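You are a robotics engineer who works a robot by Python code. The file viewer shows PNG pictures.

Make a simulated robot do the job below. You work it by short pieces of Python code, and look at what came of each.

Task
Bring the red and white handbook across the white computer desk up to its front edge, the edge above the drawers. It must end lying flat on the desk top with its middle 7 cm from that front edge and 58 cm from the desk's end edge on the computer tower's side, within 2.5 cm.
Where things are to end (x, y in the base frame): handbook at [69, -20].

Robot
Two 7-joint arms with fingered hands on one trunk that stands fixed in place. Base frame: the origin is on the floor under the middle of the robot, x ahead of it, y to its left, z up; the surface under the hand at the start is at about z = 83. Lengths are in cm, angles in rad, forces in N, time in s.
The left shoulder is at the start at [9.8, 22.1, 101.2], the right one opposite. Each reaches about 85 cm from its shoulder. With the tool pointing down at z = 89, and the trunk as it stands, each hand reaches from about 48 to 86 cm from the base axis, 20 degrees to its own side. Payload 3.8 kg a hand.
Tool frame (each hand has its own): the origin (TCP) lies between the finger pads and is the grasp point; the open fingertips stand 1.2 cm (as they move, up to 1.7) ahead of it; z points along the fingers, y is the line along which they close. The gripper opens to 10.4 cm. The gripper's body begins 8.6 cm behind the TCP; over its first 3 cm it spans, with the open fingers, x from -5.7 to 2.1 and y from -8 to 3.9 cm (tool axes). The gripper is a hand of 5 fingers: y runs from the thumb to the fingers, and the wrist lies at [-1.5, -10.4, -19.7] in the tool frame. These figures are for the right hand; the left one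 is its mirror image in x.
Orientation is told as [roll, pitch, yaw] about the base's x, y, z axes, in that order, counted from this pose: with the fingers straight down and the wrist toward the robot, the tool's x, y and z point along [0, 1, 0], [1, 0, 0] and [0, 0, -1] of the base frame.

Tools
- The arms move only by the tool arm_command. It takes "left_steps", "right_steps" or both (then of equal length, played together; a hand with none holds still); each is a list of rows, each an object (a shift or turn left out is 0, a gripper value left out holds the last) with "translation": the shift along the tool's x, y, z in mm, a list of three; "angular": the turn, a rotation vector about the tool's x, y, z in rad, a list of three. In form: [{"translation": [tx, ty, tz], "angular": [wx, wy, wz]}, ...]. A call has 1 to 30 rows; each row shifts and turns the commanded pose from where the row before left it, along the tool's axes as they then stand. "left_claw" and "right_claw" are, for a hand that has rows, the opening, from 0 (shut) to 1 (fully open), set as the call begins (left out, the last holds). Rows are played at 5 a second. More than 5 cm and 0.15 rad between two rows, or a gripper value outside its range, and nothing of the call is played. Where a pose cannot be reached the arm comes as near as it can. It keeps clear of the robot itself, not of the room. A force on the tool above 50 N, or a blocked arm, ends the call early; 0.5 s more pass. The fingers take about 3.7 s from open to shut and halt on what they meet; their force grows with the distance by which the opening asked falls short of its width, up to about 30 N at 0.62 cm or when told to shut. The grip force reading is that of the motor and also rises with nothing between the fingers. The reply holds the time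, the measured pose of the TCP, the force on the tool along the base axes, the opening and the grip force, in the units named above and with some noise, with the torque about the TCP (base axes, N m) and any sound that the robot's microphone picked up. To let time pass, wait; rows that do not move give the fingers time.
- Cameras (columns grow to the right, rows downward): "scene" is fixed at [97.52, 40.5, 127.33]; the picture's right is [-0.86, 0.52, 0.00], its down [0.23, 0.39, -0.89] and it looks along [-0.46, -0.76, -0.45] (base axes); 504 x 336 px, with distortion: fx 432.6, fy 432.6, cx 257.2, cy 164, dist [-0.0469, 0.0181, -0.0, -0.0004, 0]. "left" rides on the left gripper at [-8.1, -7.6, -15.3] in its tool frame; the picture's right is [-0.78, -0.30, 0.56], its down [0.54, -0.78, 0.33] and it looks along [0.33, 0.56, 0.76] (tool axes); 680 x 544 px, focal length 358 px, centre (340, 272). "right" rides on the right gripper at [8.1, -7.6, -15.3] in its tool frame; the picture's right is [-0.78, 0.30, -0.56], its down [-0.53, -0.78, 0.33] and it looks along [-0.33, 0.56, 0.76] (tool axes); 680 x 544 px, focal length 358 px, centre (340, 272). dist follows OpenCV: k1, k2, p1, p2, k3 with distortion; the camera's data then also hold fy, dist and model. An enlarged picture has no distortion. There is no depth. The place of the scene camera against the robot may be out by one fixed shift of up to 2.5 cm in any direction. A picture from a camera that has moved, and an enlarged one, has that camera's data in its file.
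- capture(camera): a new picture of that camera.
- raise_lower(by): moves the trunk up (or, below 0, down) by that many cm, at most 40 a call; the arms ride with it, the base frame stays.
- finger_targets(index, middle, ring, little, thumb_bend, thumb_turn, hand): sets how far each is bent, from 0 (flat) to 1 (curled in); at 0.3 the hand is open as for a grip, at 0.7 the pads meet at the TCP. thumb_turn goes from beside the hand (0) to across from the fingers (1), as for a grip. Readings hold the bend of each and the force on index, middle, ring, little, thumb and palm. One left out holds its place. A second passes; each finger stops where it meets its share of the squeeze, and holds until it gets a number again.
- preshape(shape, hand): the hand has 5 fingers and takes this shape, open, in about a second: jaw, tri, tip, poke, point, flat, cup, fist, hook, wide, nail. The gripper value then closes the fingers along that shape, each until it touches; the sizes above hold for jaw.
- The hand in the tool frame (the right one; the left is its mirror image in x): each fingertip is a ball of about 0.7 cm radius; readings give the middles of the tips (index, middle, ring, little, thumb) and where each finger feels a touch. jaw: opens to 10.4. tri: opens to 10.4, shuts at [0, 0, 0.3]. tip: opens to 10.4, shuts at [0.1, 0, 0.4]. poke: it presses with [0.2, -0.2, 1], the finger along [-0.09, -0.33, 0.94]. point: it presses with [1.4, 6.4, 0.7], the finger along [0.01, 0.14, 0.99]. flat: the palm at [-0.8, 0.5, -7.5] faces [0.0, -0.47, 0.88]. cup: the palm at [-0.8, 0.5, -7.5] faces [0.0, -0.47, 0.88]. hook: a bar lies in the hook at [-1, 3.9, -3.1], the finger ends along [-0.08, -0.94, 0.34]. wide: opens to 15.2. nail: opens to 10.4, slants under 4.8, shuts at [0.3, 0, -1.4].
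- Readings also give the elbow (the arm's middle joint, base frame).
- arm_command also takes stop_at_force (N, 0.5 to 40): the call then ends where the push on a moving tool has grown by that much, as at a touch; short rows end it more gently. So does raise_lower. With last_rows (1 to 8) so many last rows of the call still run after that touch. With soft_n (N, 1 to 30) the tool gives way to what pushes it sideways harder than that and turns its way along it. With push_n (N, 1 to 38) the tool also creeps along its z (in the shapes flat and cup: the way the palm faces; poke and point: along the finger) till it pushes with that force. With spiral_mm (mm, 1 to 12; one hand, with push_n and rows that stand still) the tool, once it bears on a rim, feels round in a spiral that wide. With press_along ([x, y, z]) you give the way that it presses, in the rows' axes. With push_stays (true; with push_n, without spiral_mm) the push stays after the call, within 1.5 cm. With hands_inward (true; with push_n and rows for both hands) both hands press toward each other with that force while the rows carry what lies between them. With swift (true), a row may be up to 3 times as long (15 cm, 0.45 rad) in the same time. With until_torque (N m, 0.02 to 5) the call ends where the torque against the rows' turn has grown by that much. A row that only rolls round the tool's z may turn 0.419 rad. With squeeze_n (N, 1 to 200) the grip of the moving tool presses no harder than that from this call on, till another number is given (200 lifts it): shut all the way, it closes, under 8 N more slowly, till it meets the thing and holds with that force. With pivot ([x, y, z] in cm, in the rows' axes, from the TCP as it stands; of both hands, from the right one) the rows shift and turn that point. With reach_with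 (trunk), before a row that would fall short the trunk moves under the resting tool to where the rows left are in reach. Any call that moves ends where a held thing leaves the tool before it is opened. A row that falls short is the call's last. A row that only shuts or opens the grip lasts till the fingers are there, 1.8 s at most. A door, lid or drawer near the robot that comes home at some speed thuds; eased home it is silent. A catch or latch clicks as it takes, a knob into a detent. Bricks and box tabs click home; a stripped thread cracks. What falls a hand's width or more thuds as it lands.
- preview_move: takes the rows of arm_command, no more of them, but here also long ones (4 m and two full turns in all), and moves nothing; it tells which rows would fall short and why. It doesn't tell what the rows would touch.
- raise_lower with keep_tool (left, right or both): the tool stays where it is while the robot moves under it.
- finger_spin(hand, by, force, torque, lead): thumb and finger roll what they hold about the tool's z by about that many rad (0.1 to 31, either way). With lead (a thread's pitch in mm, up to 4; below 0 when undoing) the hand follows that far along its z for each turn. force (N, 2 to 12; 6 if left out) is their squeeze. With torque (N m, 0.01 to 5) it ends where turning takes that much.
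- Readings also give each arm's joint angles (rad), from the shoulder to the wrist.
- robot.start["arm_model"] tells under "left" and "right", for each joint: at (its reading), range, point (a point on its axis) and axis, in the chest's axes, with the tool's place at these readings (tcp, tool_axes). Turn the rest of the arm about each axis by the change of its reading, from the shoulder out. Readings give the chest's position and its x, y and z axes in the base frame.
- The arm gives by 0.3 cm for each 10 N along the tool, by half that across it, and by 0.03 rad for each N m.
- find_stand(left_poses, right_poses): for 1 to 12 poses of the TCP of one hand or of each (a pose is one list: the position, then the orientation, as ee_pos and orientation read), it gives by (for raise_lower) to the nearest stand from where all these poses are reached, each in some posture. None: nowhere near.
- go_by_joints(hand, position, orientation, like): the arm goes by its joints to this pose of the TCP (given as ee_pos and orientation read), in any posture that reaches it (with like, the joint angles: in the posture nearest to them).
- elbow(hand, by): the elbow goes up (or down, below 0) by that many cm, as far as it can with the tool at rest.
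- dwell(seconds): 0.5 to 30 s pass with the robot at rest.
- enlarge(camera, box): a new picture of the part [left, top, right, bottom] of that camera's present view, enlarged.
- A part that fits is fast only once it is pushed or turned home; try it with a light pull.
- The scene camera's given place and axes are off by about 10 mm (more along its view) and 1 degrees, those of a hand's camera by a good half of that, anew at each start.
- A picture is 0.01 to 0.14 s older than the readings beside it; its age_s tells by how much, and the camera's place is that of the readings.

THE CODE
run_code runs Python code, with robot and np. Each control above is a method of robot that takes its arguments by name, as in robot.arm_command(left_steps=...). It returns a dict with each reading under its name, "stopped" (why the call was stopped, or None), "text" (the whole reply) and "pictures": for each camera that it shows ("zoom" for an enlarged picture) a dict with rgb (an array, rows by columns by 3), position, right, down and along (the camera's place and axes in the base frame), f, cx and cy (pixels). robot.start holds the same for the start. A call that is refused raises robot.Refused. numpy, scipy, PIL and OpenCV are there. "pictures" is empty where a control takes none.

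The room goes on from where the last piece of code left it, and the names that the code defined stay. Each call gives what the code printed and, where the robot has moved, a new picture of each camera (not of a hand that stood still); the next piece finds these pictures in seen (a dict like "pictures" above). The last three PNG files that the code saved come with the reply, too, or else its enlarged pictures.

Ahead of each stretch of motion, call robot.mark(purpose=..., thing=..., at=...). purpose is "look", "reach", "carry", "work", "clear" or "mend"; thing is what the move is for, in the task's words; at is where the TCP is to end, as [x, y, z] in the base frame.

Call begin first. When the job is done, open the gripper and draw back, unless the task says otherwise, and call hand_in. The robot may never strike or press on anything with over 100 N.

Request:
begin()

```text
The code runs in /workdir/runs/start0.
t: 0.0
left_ee_pos: [59.73, 8.48, 102.28]
left_orientation: [0.0, 0.0, 0.002]
left_contact_force: [1.2, 0.0, 0.6]
left_moment: [0.02, 0.04, 0.01]
left_grip_width: 10.36
left_grip_force: 0.1
left_shape: jaw
left_bend: [0.3, 0.3, 0.3, 0.3, 0.3, 0.97]
left_finger forces: [0.0, 0.0, 0.0, 0.1, 0.0, 0.0]
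left_fingertips: [[-0.5, 5.8, 0.38], [1.03, 5.95, 0.35], [2.8, 6.05, 0.05], [4.38, 5.76, -1.89], [0.05, -5.94, 0.23]]
left_joint angles: [1.705, 0.335, -0.698, 1.66, 0.754, -2.011, 0.777]
left_elbow: [37.48, 29.87, 98.31]
right_ee_pos: [40.82, -38.66, 107.21]
right_orientation: [0.002, 0.0, 0.0]
right_contact_force: [0.5, 0.4, 0.9]
right_moment: [0.02, -0.01, 0.0]
right_grip_width: 10.36
right_grip_force: 0.2
right_shape: jaw
right_bend: [0.3, 0.3, 0.3, 0.3, 0.3, 0.97]
right_finger forces: [0.1, 0.1, 0.0, 0.1, 0.0, 0.0]
right_fingertips: [[0.65, 5.87, 0.35], [-1.07, 5.92, 0.35], [-2.76, 5.87, 0.0], [-4.32, 5.77, -1.91], [-0.03, -5.91, 0.19]]
right_joint angles: [1.136, 2.093, -0.208, 2.04, 2.035, -1.342, 0.314]
right_elbow: [1.46, -47.6, 112.79]
trunk travel left (down, up): [-10.9, 34.8]
chest position: [5.91, 0.04, 102.39]
chest axes: [[0.9508, 0.0002, -0.3097], [-0.0002, 1.0, 0.0001], [0.3097, 0.0, 0.9508]]
at 0 s; pictures: scene, right, left
```

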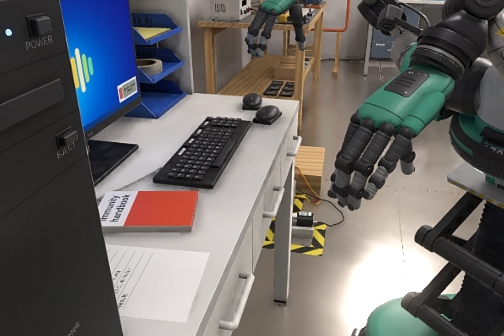

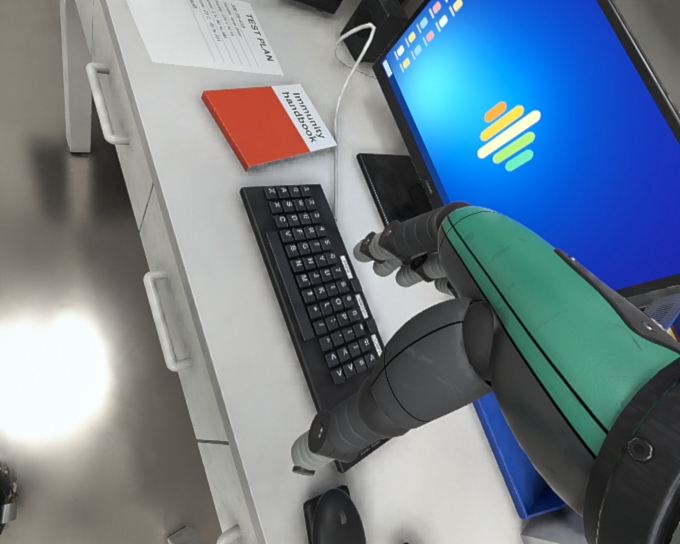

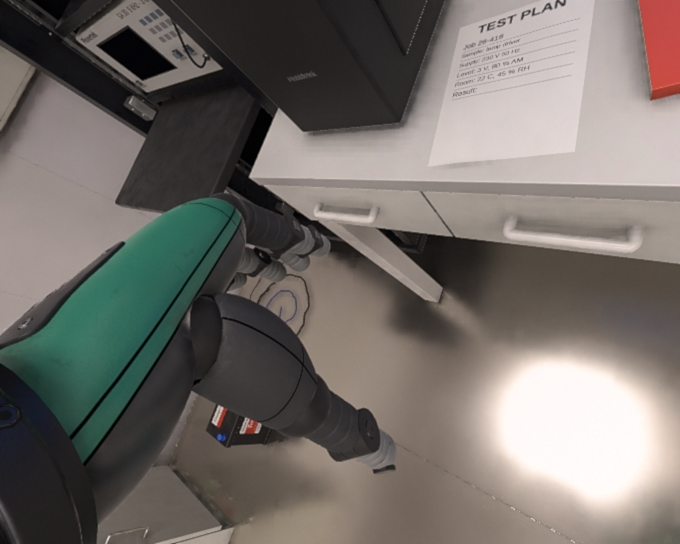

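```python
from PIL import Image
s=robot.start
print(s.keys())
for k,p in s['pictures'].items():
    print(k,{a:(b if a!='rgb' else b.shape) for a,b in p.items()})
    Image.fromarray(p['rgb']).resize((p['rgb'].shape[1]*2,p['rgb'].shape[0]*2),Image.LANCZOS).save(f'start_{k}.png')
print(s['arm_model'])
```

```text
dict_keys(['stopped', 'text', 't', 'left_ee_pos', 'left_orientation', 'left_contact_force', 'left_moment', 'left_grip_width', 'left_grip_force', 'left_shape', 'left_bend', 'left_finger forces', 'left_fingertips', 'left_joint angles', 'left_elbow', 'right_ee_pos', 'right_orientation', 'right_contact_force', 'right_moment', 'right_grip_width', 'right_grip_force', 'right_shape', 'right_bend', 'right_finger forces', 'right_fingertips', 'right_joint angles', 'right_elbow', 'trunk travel left (down, up)', 'chest position', 'chest axes', 'pictures', 'arm_model'])
scene {'position': array([ 97.52,  40.5 , 127.33]), 'right': array([-0.8567,  0.5157,  0.    ]), 'down': array([ 0.2331,  0.3872, -0.8921]), 'along': array([-0.4601, -0.7643, -0.4519]), 'f': 432.6, 'cx': 257.2, 'cy': 164.0, 'fy': 432.6, 'dist': array([-0.0469,  0.0181, -0.    , -0.0004,  0.    ]), 'model': 'radial', 'age_s': 0.087, 'rgb': (336, 504, 3)}
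right {'position': array([ 33.19, -30.65, 122.64]), 'right': array([ 0.2949, -0.7767,  0.5566]), 'down': array([-0.7769, -0.534 , -0.3336]), 'along': array([ 0.5563, -0.3342, -0.7608]), 'f': 358.1, 'cx': 340.0, 'cy': 272.0, 'age_s': 0.052, 'rgb': (544, 680, 3)}
left {'position': array([ 52.01,   0.44, 117.25]), 'right': array([-0.2933, -0.7763, -0.5579]), 'down': array([-0.7782,  0.5328, -0.3323]), 'along': array([ 0.5553,  0.3367, -0.7605]), 'f': 358.1, 'cx': 340.0, 'cy': 272.0, 'age_s': 0.031, 'rgb': (544, 680, 3)}
{'left': {'at': [1.70484, 0.33441, -0.69778, 1.65981, 0.75433, -2.00992, 0.77597], 'range': [[-1.15192, 2.96706], [-0.40143, 2.56563], [-2.56563, 2.56563], [0.03491, 2.51327], [-2.86234, 2.86234], [-2.00713, 2.00713], [-3.00197, 3.00197]], 'point': [[3.96, 15.22, 0.02], [3.96, 22.12, 0.02], [12.16, 24.99, 1.12], [31.61, 29.91, 6.04], [34.64, 24.06, 14.73], [35.15, 9.93, 31.98], [39.65, 9.94, 28.83]], 'axis': [[0.0, -1.0, 0.0001], [-0.1339, 0.0001, 0.991], [-0.9361, -0.3282, -0.1265], [0.3353, -0.7238, -0.6031], [-0.0228, 0.6337, -0.7733], [-0.4007, -0.7144, -0.5737], [-0.8194, -0.0007, 0.5733]], 'slides': [False, False, False, False, False, False, False], 'tcp': [51.18, 8.44, 16.45], 'tool_axes': [[-0.0011, 1.0, -0.0003], [0.9509, 0.0011, 0.3094], [0.3094, 0.0001, -0.9509]]}, 'right': {'at': [1.13586, 2.09335, -0.20717, 2.03959, 2.03488, -1.34216, 0.31381], 'range': [[-1.15192, 2.96706], [-0.40143, 2.56563], [-2.56563, 2.56563], [0.03491, 2.51327], [-2.86234, 2.86234], [-2.00713, 2.00713], [-3.00197, 3.00197]], 'point': [[3.96, -15.2, 0.02], [3.96, -22.1, 0.02], [0.0, -29.69, 1.86], [-7.56, -47.71, 8.56], [-0.47, -46.99, 16.81], [15.51, -40.3, 30.86], [20.02, -40.3, 27.71]], 'axis': [[0.0, -1.0, 0.0001], [-0.4211, -0.0001, -0.907], [-0.4527, -0.8665, 0.2103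], [-0.6825, 0.4885, 0.5436], [0.7164, 0.2999, 0.6299], [0.1762, -0.9514, 0.2526], [0.8199, -0.0002, -0.5725]], 'slides': [False, False, False, False, False, False, False], 'tcp': [31.56, -38.8, 15.35], 'tool_axes': [[0.0006, 1.0, 0.0005], [0.9507, -0.0007, 0.3102], [0.3102, 0.0003, -0.9507]]}}
at 0 s; pictures: start_scene.png, start_right.png, start_left.png
```

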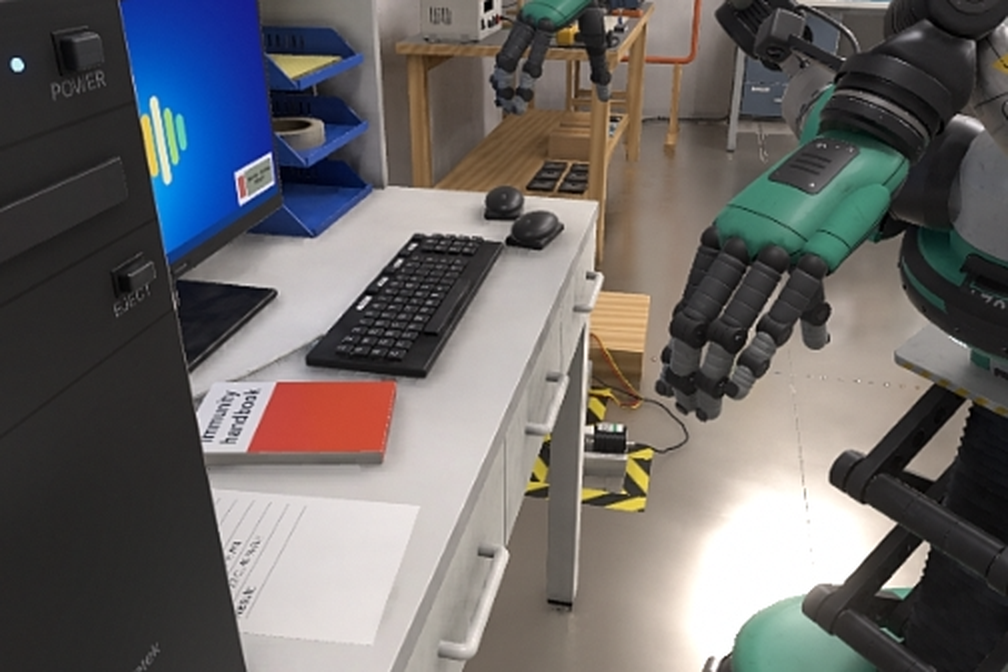

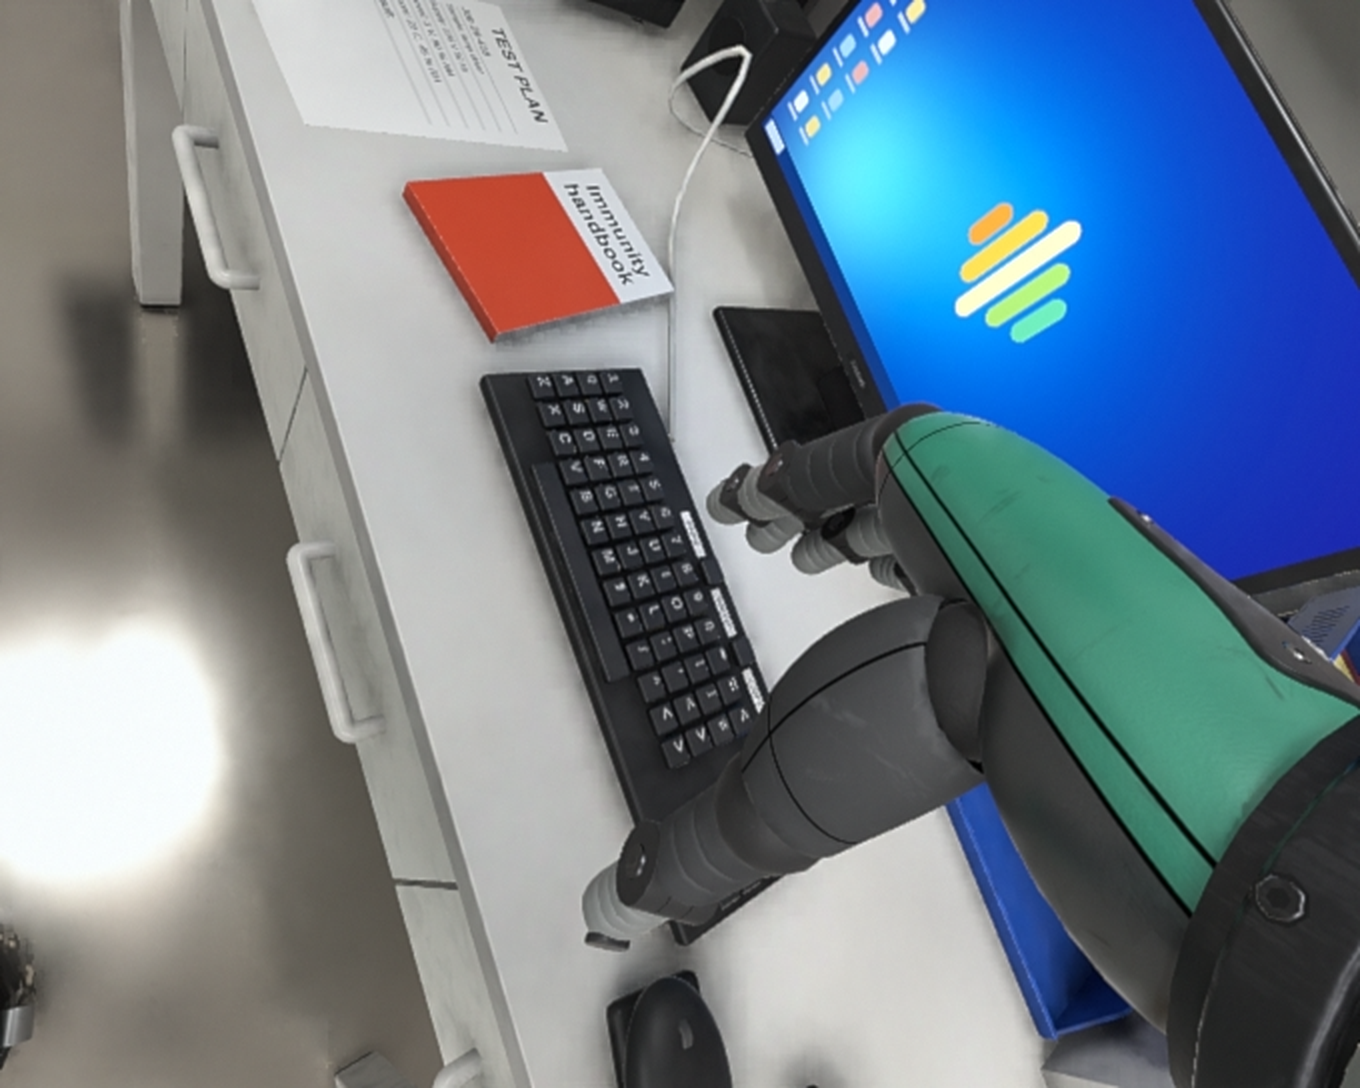

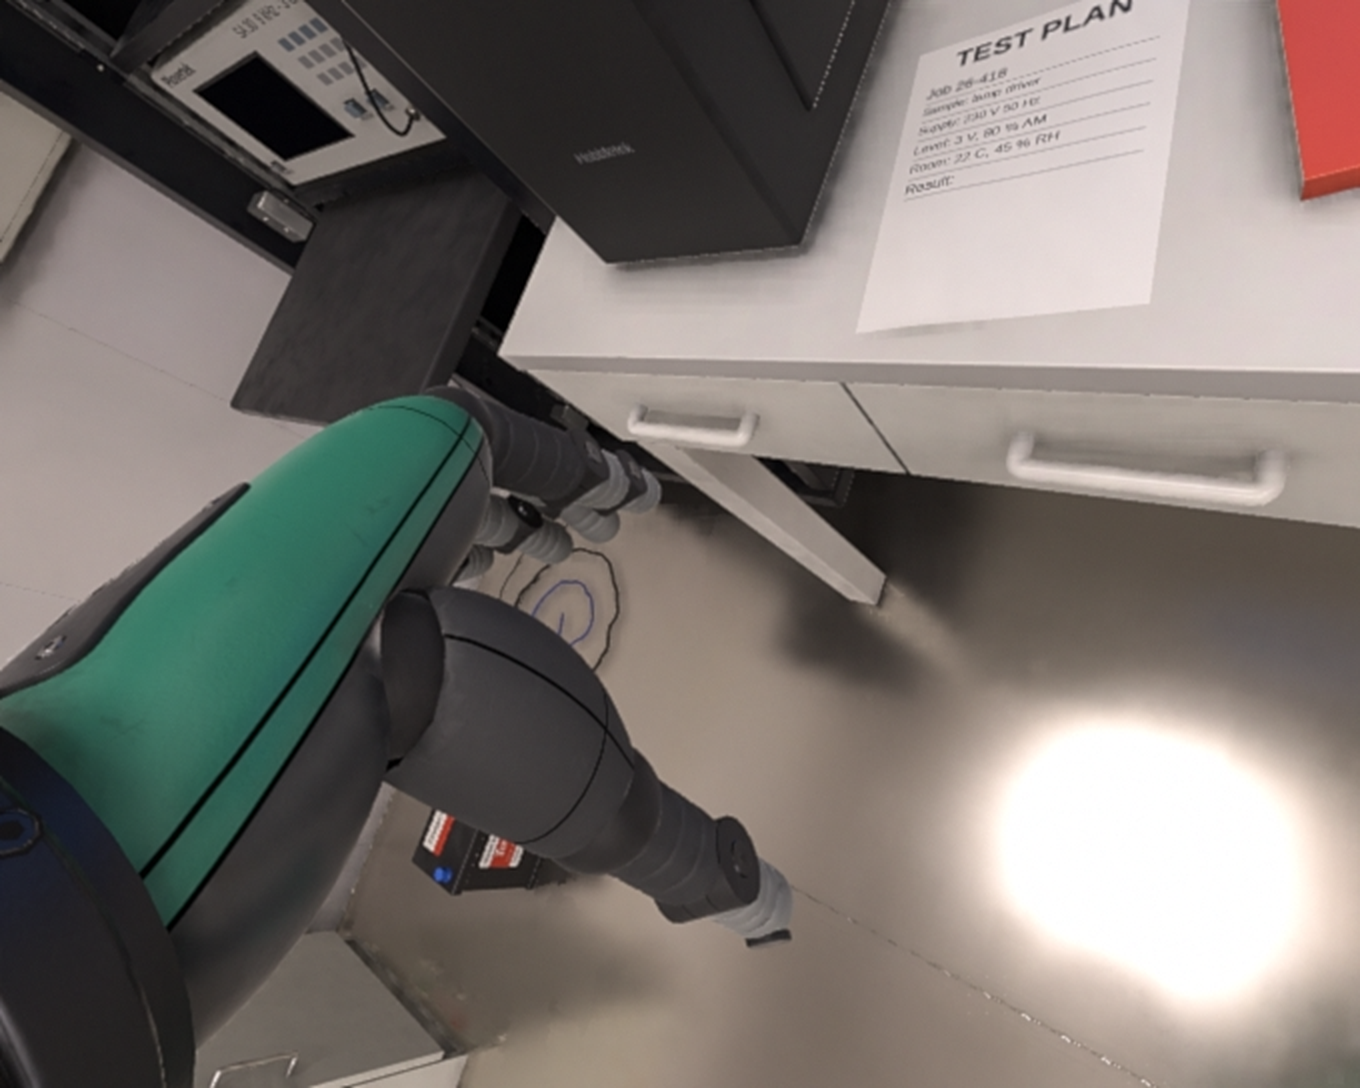

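```python
import cv2
P0=s['pictures']
def ray(p,u,v):
    if 'dist' in p and p['dist'] is not None and np.any(p['dist']):
        K=np.array([[p['f'],0,p['cx']],[0,p.get('fy',p['f']),p['cy']],[0,0,1]])
        x,y=cv2.undistortPoints(np.array([[[u,v]]],float),K,np.array(p['dist'],float))[0,0]
    else:
        x=(u-p['cx'])/p['f'];y=(v-p['cy'])/p.get('fy',p['f'])
    d=np.array(p['right'])*x+np.array(p['down'])*y+np.array(p['along'])
    return np.array(p['position'],float),d/np.linalg.norm(d)
def onz(p,u,v,z):
    o,d=ray(p,u,v);return o+d*(z-o[2])/d[2]
def tri(*rs):
    A=np.zeros((3,3));b=np.zeros(3)
    for o,d in rs:
        M=np.eye(3)-np.outer(d,d);A+=M;b+=M@o
    x=np.linalg.solve(A,b)
    return x,[round(float(np.linalg.norm(np.cross(x-o,d))),2) for o,d in rs]
def proj(p,X):
    X=np.array(X,float)-p['position']
    c=np.array([X@p['right'],X@p['down'],X@p['along']])
    x,y=c[0]/c[2],c[1]/c[2]
    if 'dist' in p and p['dist'] is not None and np.any(p['dist']):
        k1,k2,p1,p2,k3=p['dist'];r2=x*x+y*y;k=1+k1*r2+k2*r2*r2
        x,y=x*k+2*p1*x*y+p2*(r2+2*x*x),y*k+p1*(r2+2*y*y)+2*p2*x*y
    return np.array([p['cx']+p['f']*x,p['cy']+p.get('fy',p['f'])*y])
Z={}
Z['s']=robot.enlarge(camera='scene',box=[85,160,235,260])['pictures']['zoom']
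Z['r']=robot.enlarge(camera='right',box=[180,60,360,204])['pictures']['zoom']
Z['l']=robot.enlarge(camera='left',box=[520,0,680,128])['pictures']['zoom']
for k,p in Z.items():
    print(k,{a:(b if a!='rgb' else b.shape) for a,b in p.items()})
    Image.fromarray(p['rgb']).save(f'z_{k}.png')
```

```text
s {'position': array([ 97.52,  40.5 , 127.33]), 'right': array([-0.8567,  0.5157,  0.    ]), 'down': array([ 0.2331,  0.3872, -0.8921]), 'along': array([-0.4601, -0.7643, -0.4519]), 'f': 1423.6, 'cx': 574.2, 'cy': 13.0, 'age_s': 0.087, 'rgb': (332, 504, 3)}
r {'position': array([ 33.19, -30.65, 122.64]), 'right': array([ 0.2949, -0.7767,  0.5566]), 'down': array([-0.7769, -0.534 , -0.3336]), 'along': array([ 0.5563, -0.3342, -0.7608]), 'f': 1352.9, 'cx': 604.4, 'cy': 800.9, 'age_s': 0.052, 'rgb': (544, 680, 3)}
l {'position': array([ 52.01,   0.44, 117.25]), 'right': array([-0.2933, -0.7763, -0.5579]), 'down': array([-0.7782,  0.5328, -0.3323]), 'along': array([ 0.5553,  0.3367, -0.7605]), 'f': 1522.0, 'cx': -765.0, 'cy': 1156.0, 'age_s': 0.031, 'rgb': (544, 680, 3)}
at 0 s; pictures: z_s.png, z_r.png, z_l.png
```

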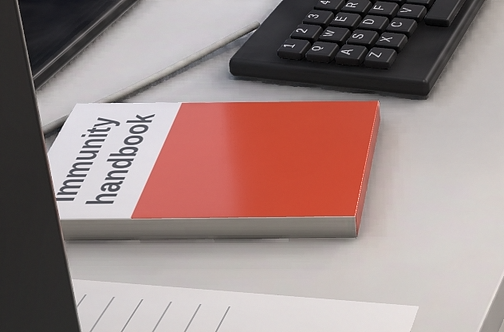

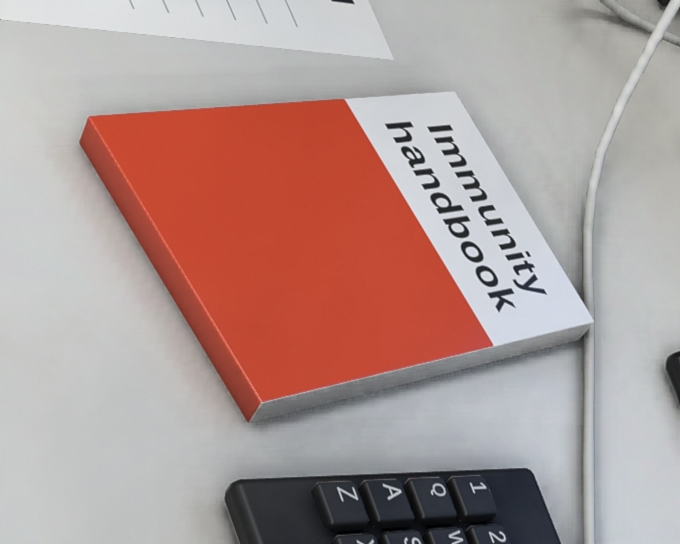

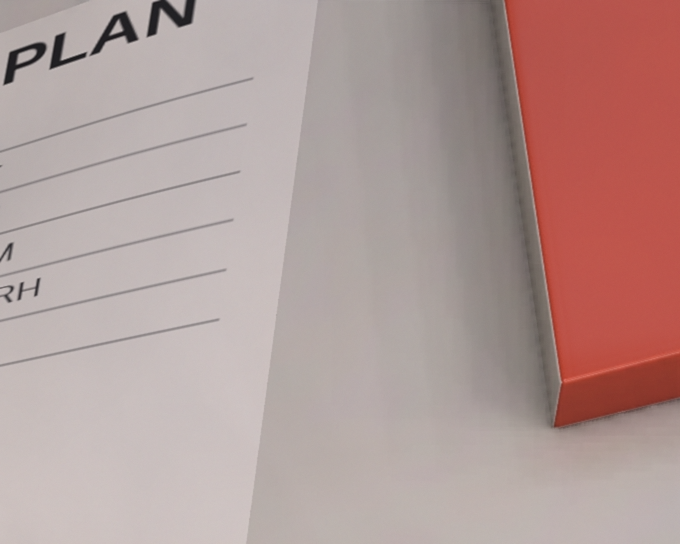

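```python
np.set_printoptions(precision=2,suppress=True)
print('A top (near-left)',tri(ray(Z['s'],356,217),ray(Z['r'],90,116),ray(Z['l'],561,381)))
print('A top r+l',tri(ray(Z['r'],90,116),ray(Z['l'],561,381)))
print('A bot',tri(ray(Z['s'],356,237),ray(Z['r'],80,142),ray(Z['l'],555,427)))
print('A bot r+l',tri(ray(Z['r'],80,142),ray(Z['l'],555,427)))
print('B top (near-right)',tri(ray(Z['s'],379,101),ray(Z['r'],262,402)))
print('C top (far-right)',tri(ray(Z['s'],77,103),ray(Z['r'],593,321)))
print('stripe left',tri(ray(Z['s'],132,218),ray(Z['r'],345,99)))
print('stripe right',tri(ray(Z['s'],182,102),ray(Z['r'],493,346)))
print('paper near right',tri(ray(P0['scene'],209.5,253),ray(P0['right'],152,62),ray(P0['left'],575,151.5)))
print('paper near right r+l',tri(ray(P0['right'],152,62),ray(P0['left'],575,151.5)))
print('paper near left',tri(ray(P0['scene'],187,322),ray(P0['left'],428.5,166)))
print('kb near left',tri(ray(Z['s'],428,97),ray(Z['r'],225,497)))
```

```text
A top (near-left) (array([ 74.67, -19.35,  82.85]), [0.48, 0.16, 0.4])
A top r+l (array([ 74.41, -19.17,  82.87]), [0.17, 0.17])
A bot (array([ 74.69, -19.36,  81.49]), [0.56, 0.19, 0.44])
A bot r+l (array([ 74.38, -19.16,  81.53]), [0.18, 0.18])
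B top (near-right) (array([ 68.7 , -29.89,  82.98]), [0.39, 0.39])
C top (far-right) (array([ 84.64, -39.36,  82.87]), [0.34, 0.34])
stripe left (array([ 85.15, -25.53,  82.95]), [0.27, 0.27])
stripe right (array([ 79.09, -36.07,  82.89]), [0.38, 0.38])
paper near right (array([ 74.42, -12.25,  81.51]), [0.58, 0.19, 0.41])
paper near right r+l (array([ 74.2 , -12.06,  81.44]), [0.13, 0.13])
paper near left (array([83.77, -0.32, 81.91]), [0.27, 0.27])
kb near left (array([ 65.05, -30.71,  81.77]), [0.39, 0.39])
at 0 s; pictures: none, as the robot has not moved
```

```python
def topdown(p,z,xr=(40,110),yr=(-70,30),sc=10):
    xs=np.arange(xr[1],xr[0],-1/sc);ys=np.arange(yr[1],yr[0],-1/sc)
    Y,X=np.meshgrid(ys,xs)
    D=np.stack([X,Y,np.full_like(X,z)],-1)-p['position']
    c0,c1,c2=D@p['right'],D@p['down'],D@p['along']
    x,y=c0/c2,c1/c2
    if 'dist' in p and np.any(p['dist']):
        k1,k2,p1,p2,k3=p['dist'];r2=x*x+y*y;k=1+k1*r2+k2*r2*r2
        x,y=x*k+2*p1*x*y+p2*(r2+2*x*x),y*k+p1*(r2+2*y*y)+2*p2*x*y
    u=p['cx']+p['f']*x;v=p['cy']+p['f']*y
    u[c2<=0]=-10
    im=cv2.remap(p['rgb'],u.astype('f4'),v.astype('f4'),cv2.INTER_CUBIC)
    im=np.ascontiguousarray(im)
    for gx in range(int(np.ceil(xr[0]/10)*10),xr[1]+1,10):
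        r=int((xr[1]-gx)*sc);cv2.line(im,(0,r),(im.shape[1],r),(0,200,255),1);cv2.putText(im,f'x{gx}',(2,r-2),0,0.4,(255,255,0),1)
    for gy in range(int(np.ceil(yr[0]/10)*10),yr[1]+1,10):
        c=int((yr[1]-gy)*sc);cv2.line(im,(c,0),(c,im.shape[0]),(0,200,255),1);cv2.putText(im,f'y{gy}',(c+2,12),0,0.4,(255,255,0),1)
    cv2.circle(im,(int((yr[1]+20)*sc),int((xr[1]-69)*sc)),int(2.5*sc),(0,255,0),1)
    return im
for k in P0: Image.fromarray(topdown(P0[k],81.5,xr=(35,115),yr=(-75,35))).save(f'td_{k}.png')
for n,(u,v) in dict(A=(90,116),B=(262,402),C=(593,321),D=(455,91)).items(): print(n,onz(Z['r'],u,v,82.87))
```

```text
A [ 74.64 -19.19  82.87]
B [ 68.38 -29.67  82.87]
C [ 84.16 -39.15  82.87]
D [ 90.42 -28.7   82.87]
at 0 s; pictures: td_scene.png, td_right.png, td_left.png
```

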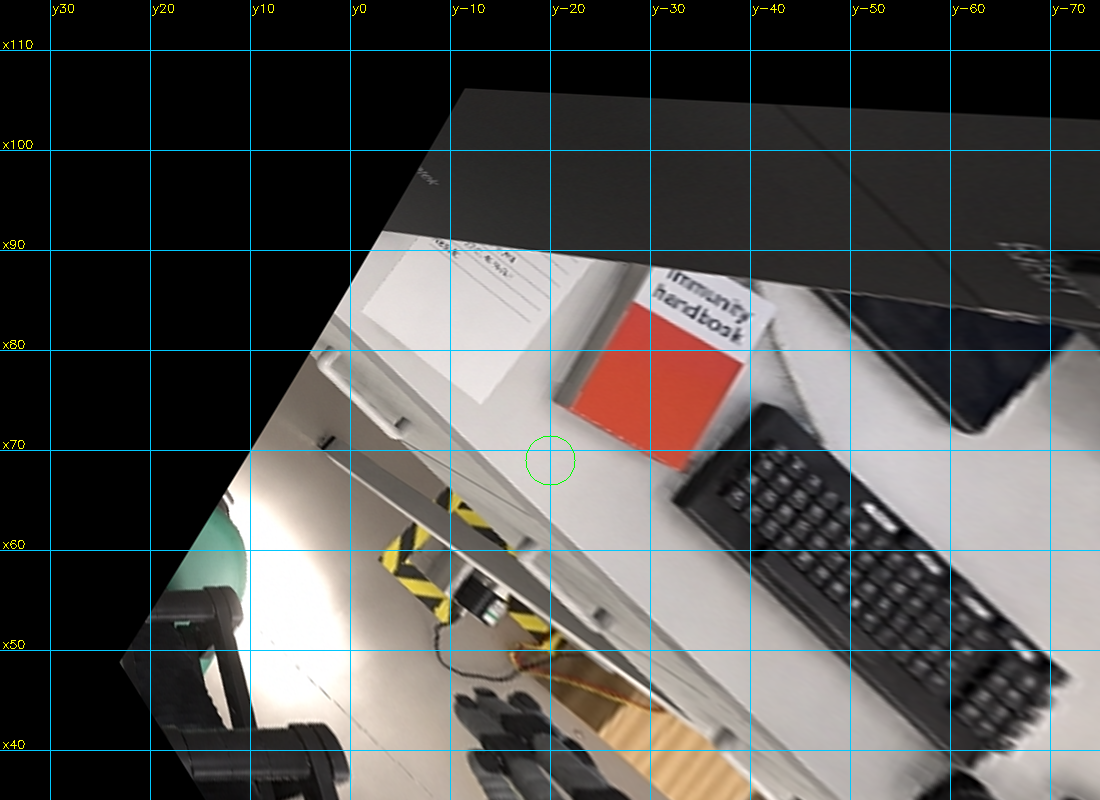

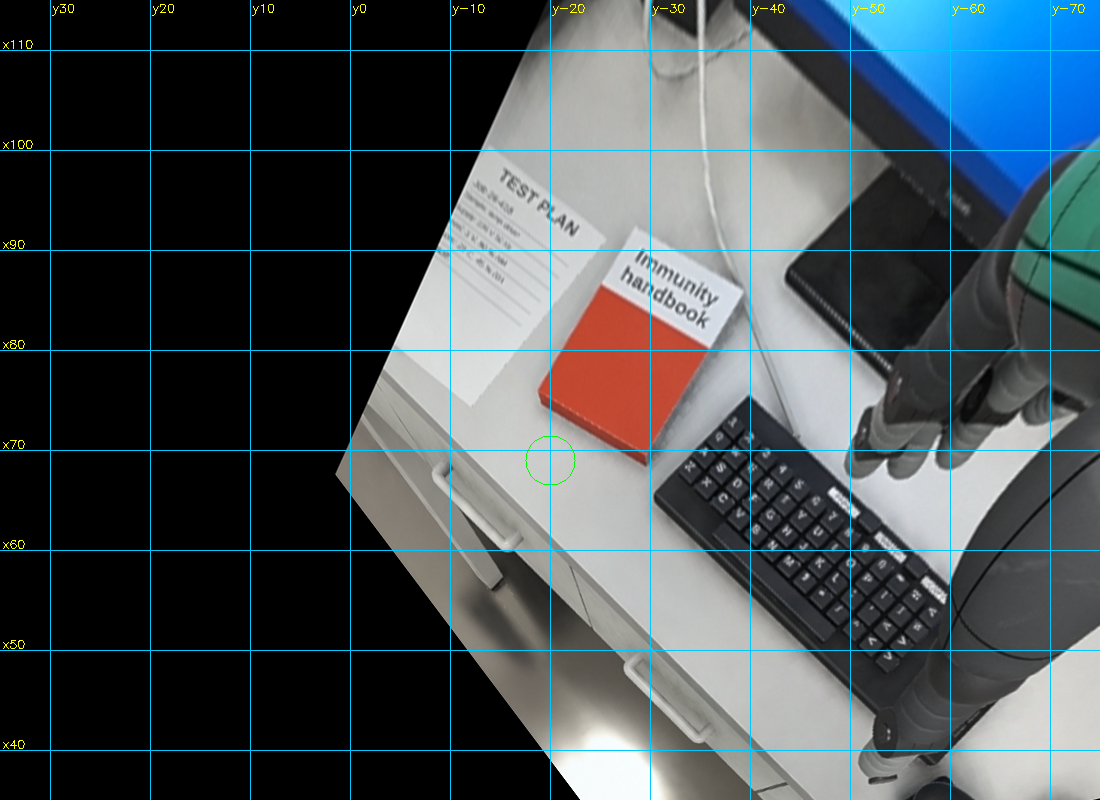

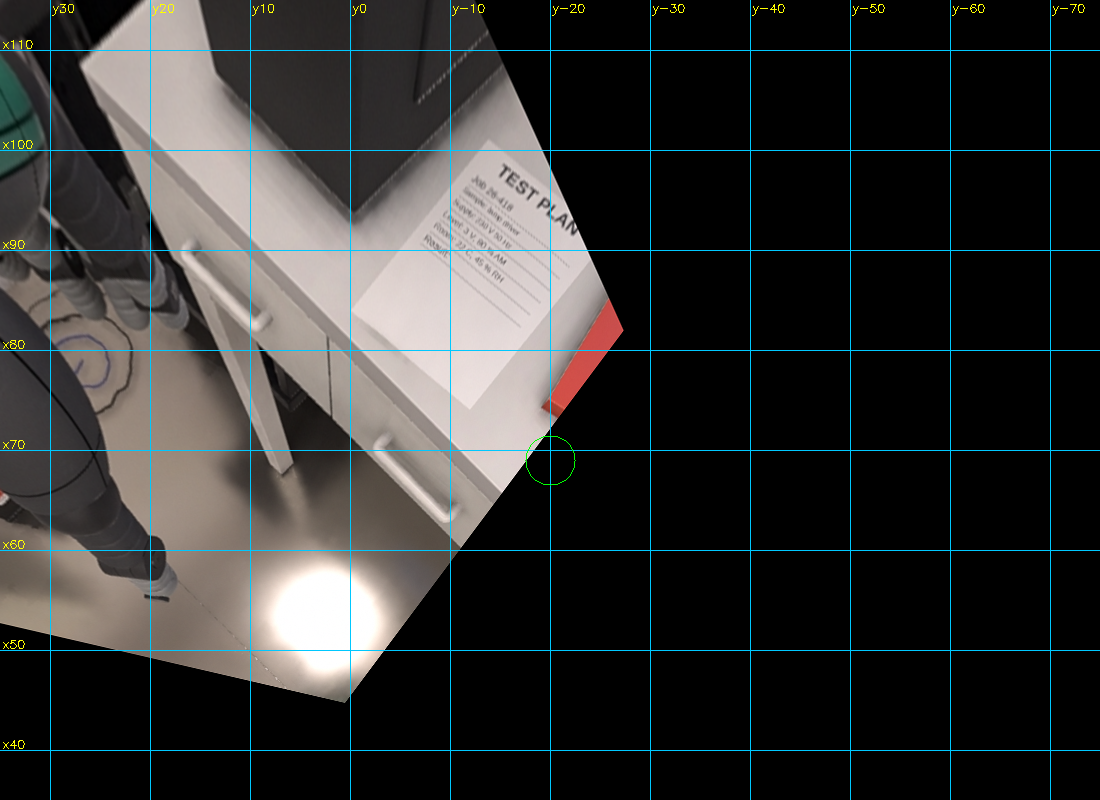

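```python
Z['lc']=robot.enlarge(camera='left',box=[230,90,430,250])['pictures']['zoom']
Z['se']=robot.enlarge(camera='scene',box=[150,190,370,336])['pictures']['zoom']
Z['re']=robot.enlarge(camera='right',box=[40,40,290,240])['pictures']['zoom']
for k in ['lc','se','re']:
    p=Z[k];Image.fromarray(p['rgb']).resize((p['rgb'].shape[1]*2,p['rgb'].shape[0]*2),Image.LANCZOS).save(f'z_{k}.png')
```

```text
at 0 s; pictures: z_lc.png, z_se.png, z_re.png
```

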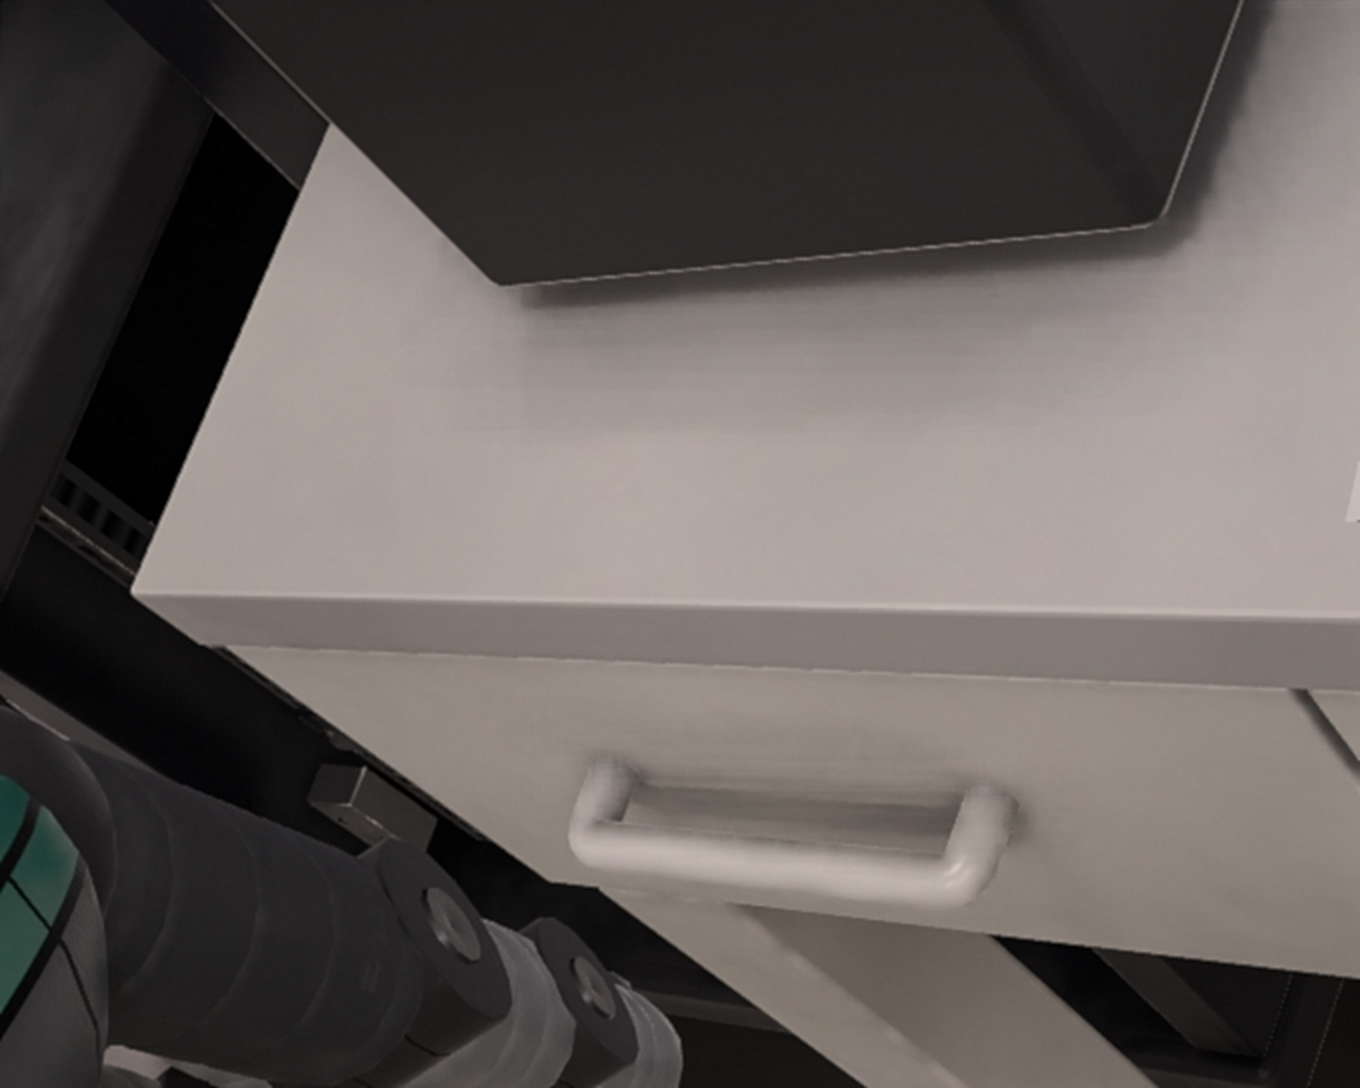

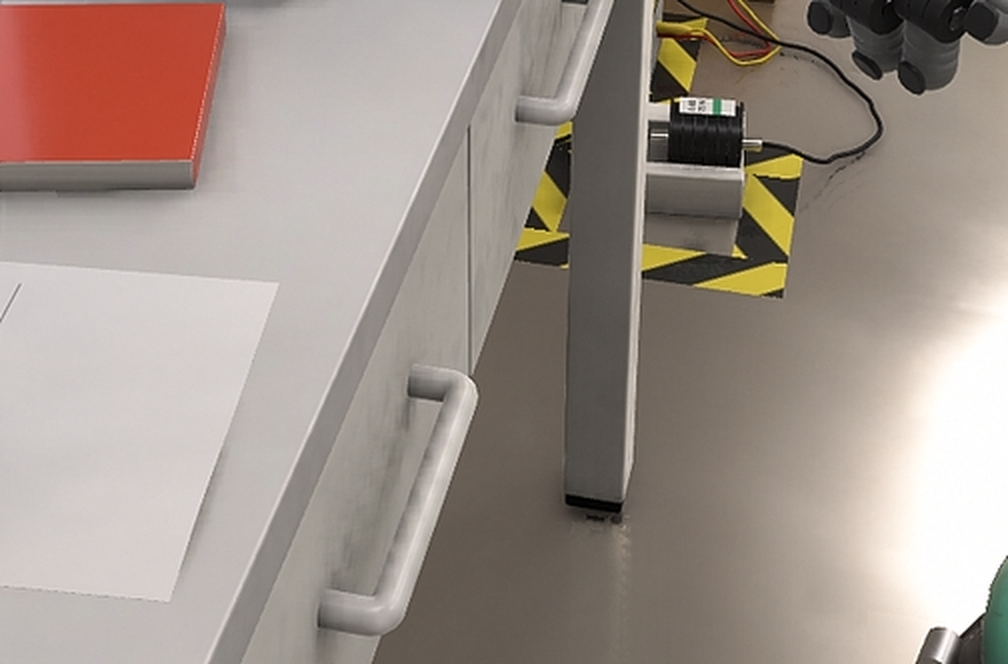

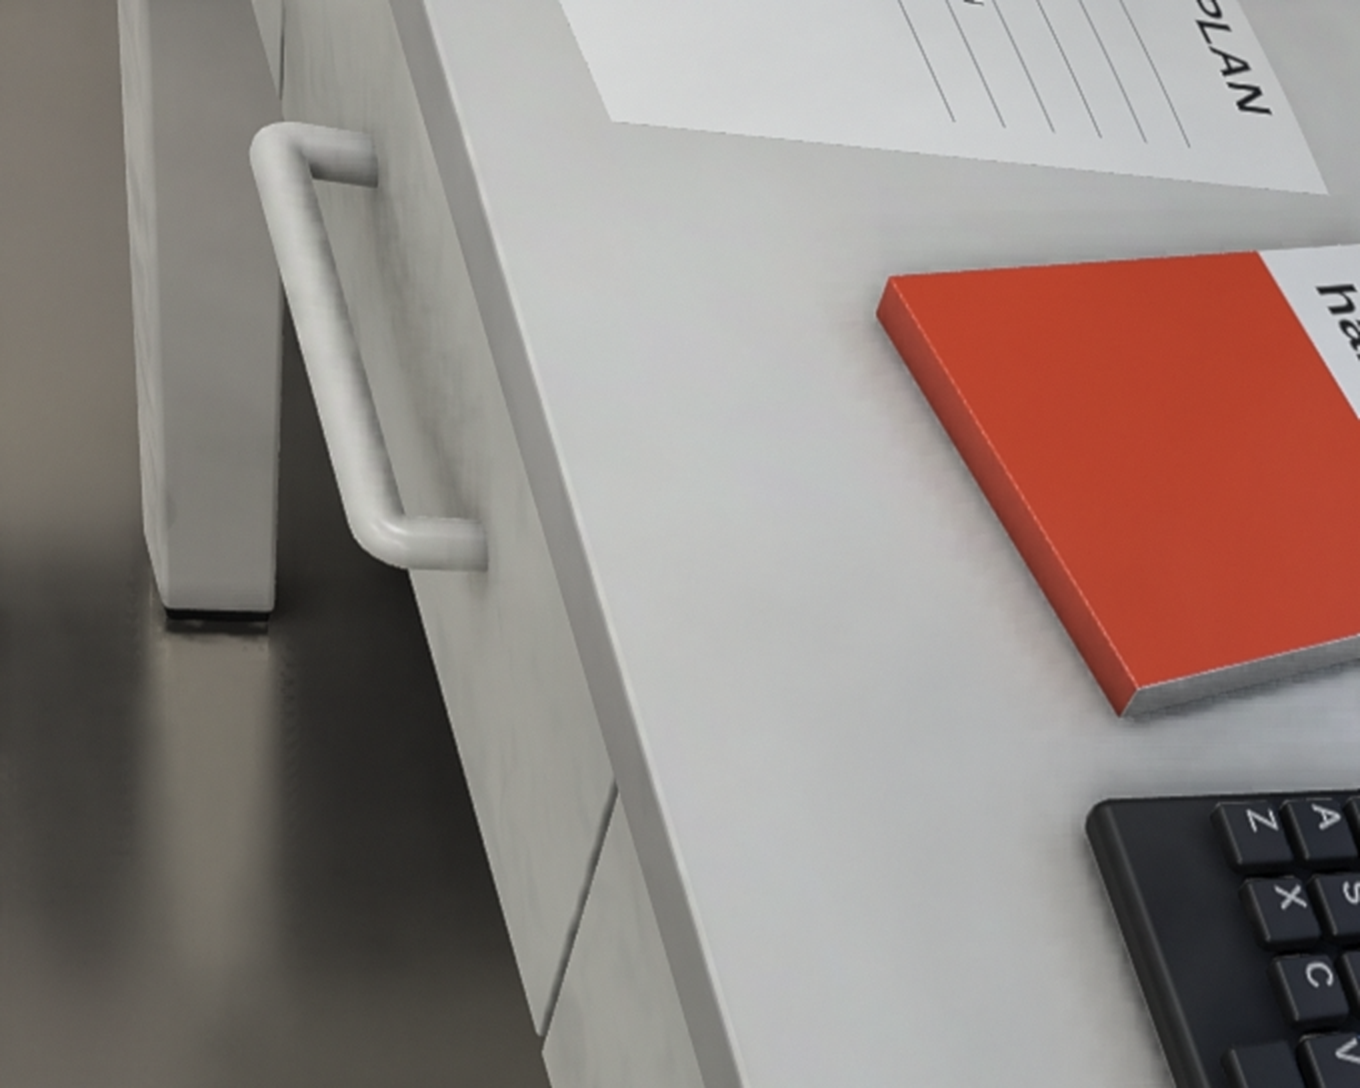

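```python
for z in (81.5,82.0,82.5,83):
    c=onz(Z['lc'],131/2,592/2,z);e=onz(Z['lc'],1358/2,615/2,z);b=onz(Z['lc'],330/2,124/2,z)
    e2=onz(P0['left'],679,187,z)
    r1=onz(Z['re'],420/2,0,z);r2=onz(Z['re'],742/2,1086/2,z)
    s1=onz(Z['se'],503/2,0,z);s2=onz(Z['se'],208/2,662/2,z)
    print(z,'corner',c,e,e2,'back',b,'\n  right',r1,r2,'scene',s1,s2)
    for nm,(a0,a1) in dict(l=(c,e2),r=(r1,r2),s=(s2,s1)).items():
        u=(a1-a0)[:2];u/=np.linalg.norm(u);n=np.array([-u[1],u[0]])
        print('   ',nm,np.degrees(np.arctan2(u[1],u[0])).round(1),'dist front',((np.array([69,-20])-a0[:2])@n).round(2),'end',((np.array([69,-20])-c[:2])@u).round(2))
from scipy.spatial.transform import Rotation as Rot, Slerp
R0=np.array([[0,1,0],[1,0,0],[0,0,-1.]]).T
def Rof(o): return Rot.from_euler('xyz',o).as_matrix()@R0
for yaw in (-0.35,-0.54):
  for pos in ([79.4,-29.2,84],[77.7,-28.1,84],[76,-27,84]):
    print(yaw,pos,robot.find_stand(right_poses=[pos+[0,0,yaw],[pos[0]-10.4,pos[1]+9.2,84,0,0,yaw]])['text'])
```

```text
81.5 corner [108.28  26.84  81.5 ] [81.86  0.7  81.5 ] [ 65.67 -15.06  81.5 ] back [119.04  16.22  81.5 ] 
  right [73.64 -7.8  81.5 ] [ 53.73 -27.77  81.5 ] scene [ 56.61 -26.36  81.5 ] [83.82  1.77 81.5 ]
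    l -135.5 dist front 5.85 end 60.85
    r -134.9 dist front 5.33 end 60.91
    s -134.1 dist front 4.49 end 60.98
82.0 corner [107.5   26.47  82.  ] [81.44  0.7  82.  ] [ 65.48 -14.85  82.  ] back [118.11  16.    82.  ] 
  right [73.15 -8.08 82.  ] [ 53.48 -27.81  82.  ] scene [ 57.06 -25.63  82.  ] [83.97  2.2  82.  ]
    l -135.5 dist front 6.14 end 60.03
    r -134.9 dist front 5.48 end 60.09
    s -134.1 dist front 4.67 end 60.17
82.5 corner [106.71  26.1   82.5 ] [81.03  0.7  82.5 ] [ 65.29 -14.63  82.5 ] back [117.17  15.78  82.5 ] 
  right [72.66 -8.35 82.5 ] [ 53.23 -27.84  82.5 ] scene [ 57.5 -24.9  82.5] [84.12  2.62 82.5 ]
    l -135.5 dist front 6.43 end 59.21
    r -134.9 dist front 5.63 end 59.27
    s -134.1 dist front 4.86 end 59.35
83 corner [105.92  25.73  83.  ] [80.61  0.69 83.  ] [ 65.1  -14.41  83.  ] back [116.23  15.56  83.  ] 
  right [72.17 -8.63 83.  ] [ 52.98 -27.88  83.  ] scene [ 57.95 -24.17  83.  ] [84.27  3.04 83.  ]
    l -135.5 dist front 6.72 end 58.39
    r -134.9 dist front 5.78 end 58.45
    s -134.1 dist front 5.05 end 58.54
-0.35 [79.4, -29.2, 84] by: -10.0
-0.35 [77.7, -28.1, 84] by: -10.0
-0.35 [76, -27, 84] by: -10.0
-0.54 [79.4, -29.2, 84] by: -10.0
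-0.54 [77.7, -28.1, 84] by: -10.0
-0.54 [76, -27, 84] by: -10.0
at 0 s; pictures: scene
```

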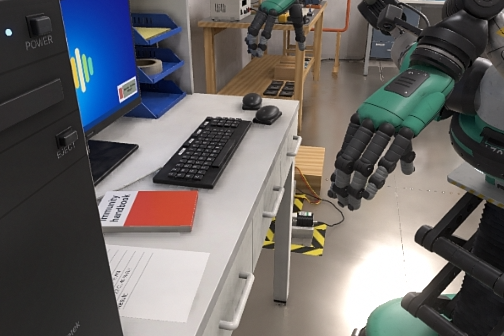

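```python
def rows_from(poses,p,R):
    rows=[]
    for q,Q in poses:
        rows.append({'translation':(R.T@(np.array(q)-p)*10).tolist(),'angular':Rot.from_matrix(R.T@Q).as_rotvec().tolist()})
        p,R=np.array(q,float),Q
    return rows
pR=np.array(s['right_ee_pos']);RR=Rof(s['right_orientation'])
print(Rof([0,-0.2,0]))
for pos in ([78.5,-28.8,85],[76.5,-27.6,85]):
  for pitch in (0,-0.1,-0.2,-0.35):
    for yaw in (-0.2,-0.5):
        r=robot.preview_move(right_steps=rows_from([(np.array(pos)+[0,0,6],Rof([0,pitch,yaw])),(pos,Rof([0,pitch,yaw]))],pR,RR))
        print(pos,pitch,yaw,r['text'])
```

```text
[[ 0.    0.98  0.2 ]
 [ 1.    0.    0.  ]
 [ 0.    0.2  -0.98]]
[78.5, -28.8, 85] 0 -0.2 every row is in reach
right fingertips at the last pose, as now bent (base frame): [[84.3, -29.6, 84.7], [84.0, -31.3, 84.6], [83.7, -32.9, 85.0], [83.2, -34.4, 87.0], [72.7, -27.8, 84.8]]
[78.5, -28.8, 85] 0 -0.5 every row is in reach
right fingertips at the last pose, as now bent (base frame): [[83.8, -31.3, 84.7], [83.1, -32.8, 84.6], [82.3, -34.3, 85.1], [81.4, -35.5, 87.0], [73.3, -26.2, 84.8]]
[78.5, -28.8, 85] -0.1 -0.2 every row is in reach
right fingertips at the last pose, as now bent (base frame): [[84.3, -29.6, 85.3], [84.0, -31.3, 85.2], [83.7, -32.9, 85.6], [83.0, -34.3, 87.5], [72.7, -27.8, 84.2]]
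[78.5, -28.8, 85] -0.1 -0.5 every row is in reach
right fingertips at the last pose, as now bent (base frame): [[83.8, -31.3, 85.3], [83.1, -32.8, 85.2], [82.3, -34.3, 85.6], [81.2, -35.4, 87.5], [73.3, -26.2, 84.2]]
[78.5, -28.8, 85] -0.2 -0.2 every row is in reach
right fingertips at the last pose, as now bent (base frame): [[84.2, -29.6, 85.9], [84.0, -31.3, 85.8], [83.6, -32.9, 86.2], [82.7, -34.3, 88.0], [72.8, -27.9, 83.7]]
[78.5, -28.8, 85] -0.2 -0.5 every row is in reach
right fingertips at the last pose, as now bent (base frame): [[83.8, -31.2, 85.9], [83.1, -32.8, 85.8], [82.2, -34.2, 86.2], [81.0, -35.3, 88.0], [73.4, -26.3, 83.7]]
[78.5, -28.8, 85] -0.35 -0.2 every row is in reach
right fingertips at the last pose, as now bent (base frame): [[84.0, -29.5, 86.7], [83.8, -31.2, 86.7], [83.3, -32.9, 87.1], [82.2, -34.2, 88.8], [73.1, -27.9, 82.8]]
[78.5, -28.8, 85] -0.35 -0.5 every row is in reach
right fingertips at the last pose, as now bent (base frame): [[83.6, -31.1, 86.7], [82.9, -32.7, 86.7], [82.0, -34.1, 87.1], [80.5, -35.0, 88.8], [73.7, -26.4, 82.8]]
[76.5, -27.6, 85] 0 -0.2 every row is in reach
right fingertips at the last pose, as now bent (base frame): [[82.3, -28.4, 84.7], [82.0, -30.1, 84.6], [81.7, -31.7, 85.0], [81.2, -33.2, 87.0], [70.7, -26.6, 84.8]]
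[76.5, -27.6, 85] 0 -0.5 every row is in reach
right fingertips at the last pose, as now bent (base frame): [[81.8, -30.1, 84.7], [81.1, -31.6, 84.6], [80.3, -33.1, 85.1], [79.4, -34.3, 87.0], [71.3, -25.0, 84.8]]
[76.5, -27.6, 85] -0.1 -0.2 every row is in reach
right fingertips at the last pose, as now bent (base frame): [[82.3, -28.4, 85.3], [82.0, -30.1, 85.2], [81.7, -31.7, 85.6], [81.0, -33.1, 87.5], [70.7, -26.6, 84.2]]
[76.5, -27.6, 85] -0.1 -0.5 every row is in reach
right fingertips at the last pose, as now bent (base frame): [[81.8, -30.1, 85.3], [81.1, -31.6, 85.2], [80.3, -33.1, 85.6], [79.2, -34.2, 87.5], [71.3, -25.0, 84.2]]
[76.5, -27.6, 85] -0.2 -0.2 every row is in reach
right fingertips at the last pose, as now bent (base frame): [[82.2, -28.4, 85.9], [82.0, -30.1, 85.8], [81.6, -31.7, 86.2], [80.7, -33.1, 88.0], [70.8, -26.7, 83.7]]
[76.5, -27.6, 85] -0.2 -0.5 every row is in reach
right fingertips at the last pose, as now bent (base frame): [[81.8, -30.0, 85.9], [81.1, -31.6, 85.8], [80.2, -33.0, 86.2], [79.0, -34.1, 88.0], [71.4, -25.1, 83.7]]
[76.5, -27.6, 85] -0.35 -0.2 every row is in reach
right fingertips at the last pose, as now bent (base frame): [[82.0, -28.3, 86.7], [81.8, -30.0, 86.7], [81.3, -31.7, 87.1], [80.2, -33.0, 88.8], [71.1, -26.7, 82.8]]
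[76.5, -27.6, 85] -0.35 -0.5 every row is in reach
right fingertips at the last pose, as now bent (base frame): [[81.6, -29.9, 86.7], [80.9, -31.5, 86.7], [80.0, -32.9, 87.1], [78.5, -33.8, 88.8], [71.7, -25.2, 82.8]]
at 0 s; pictures: scene
```

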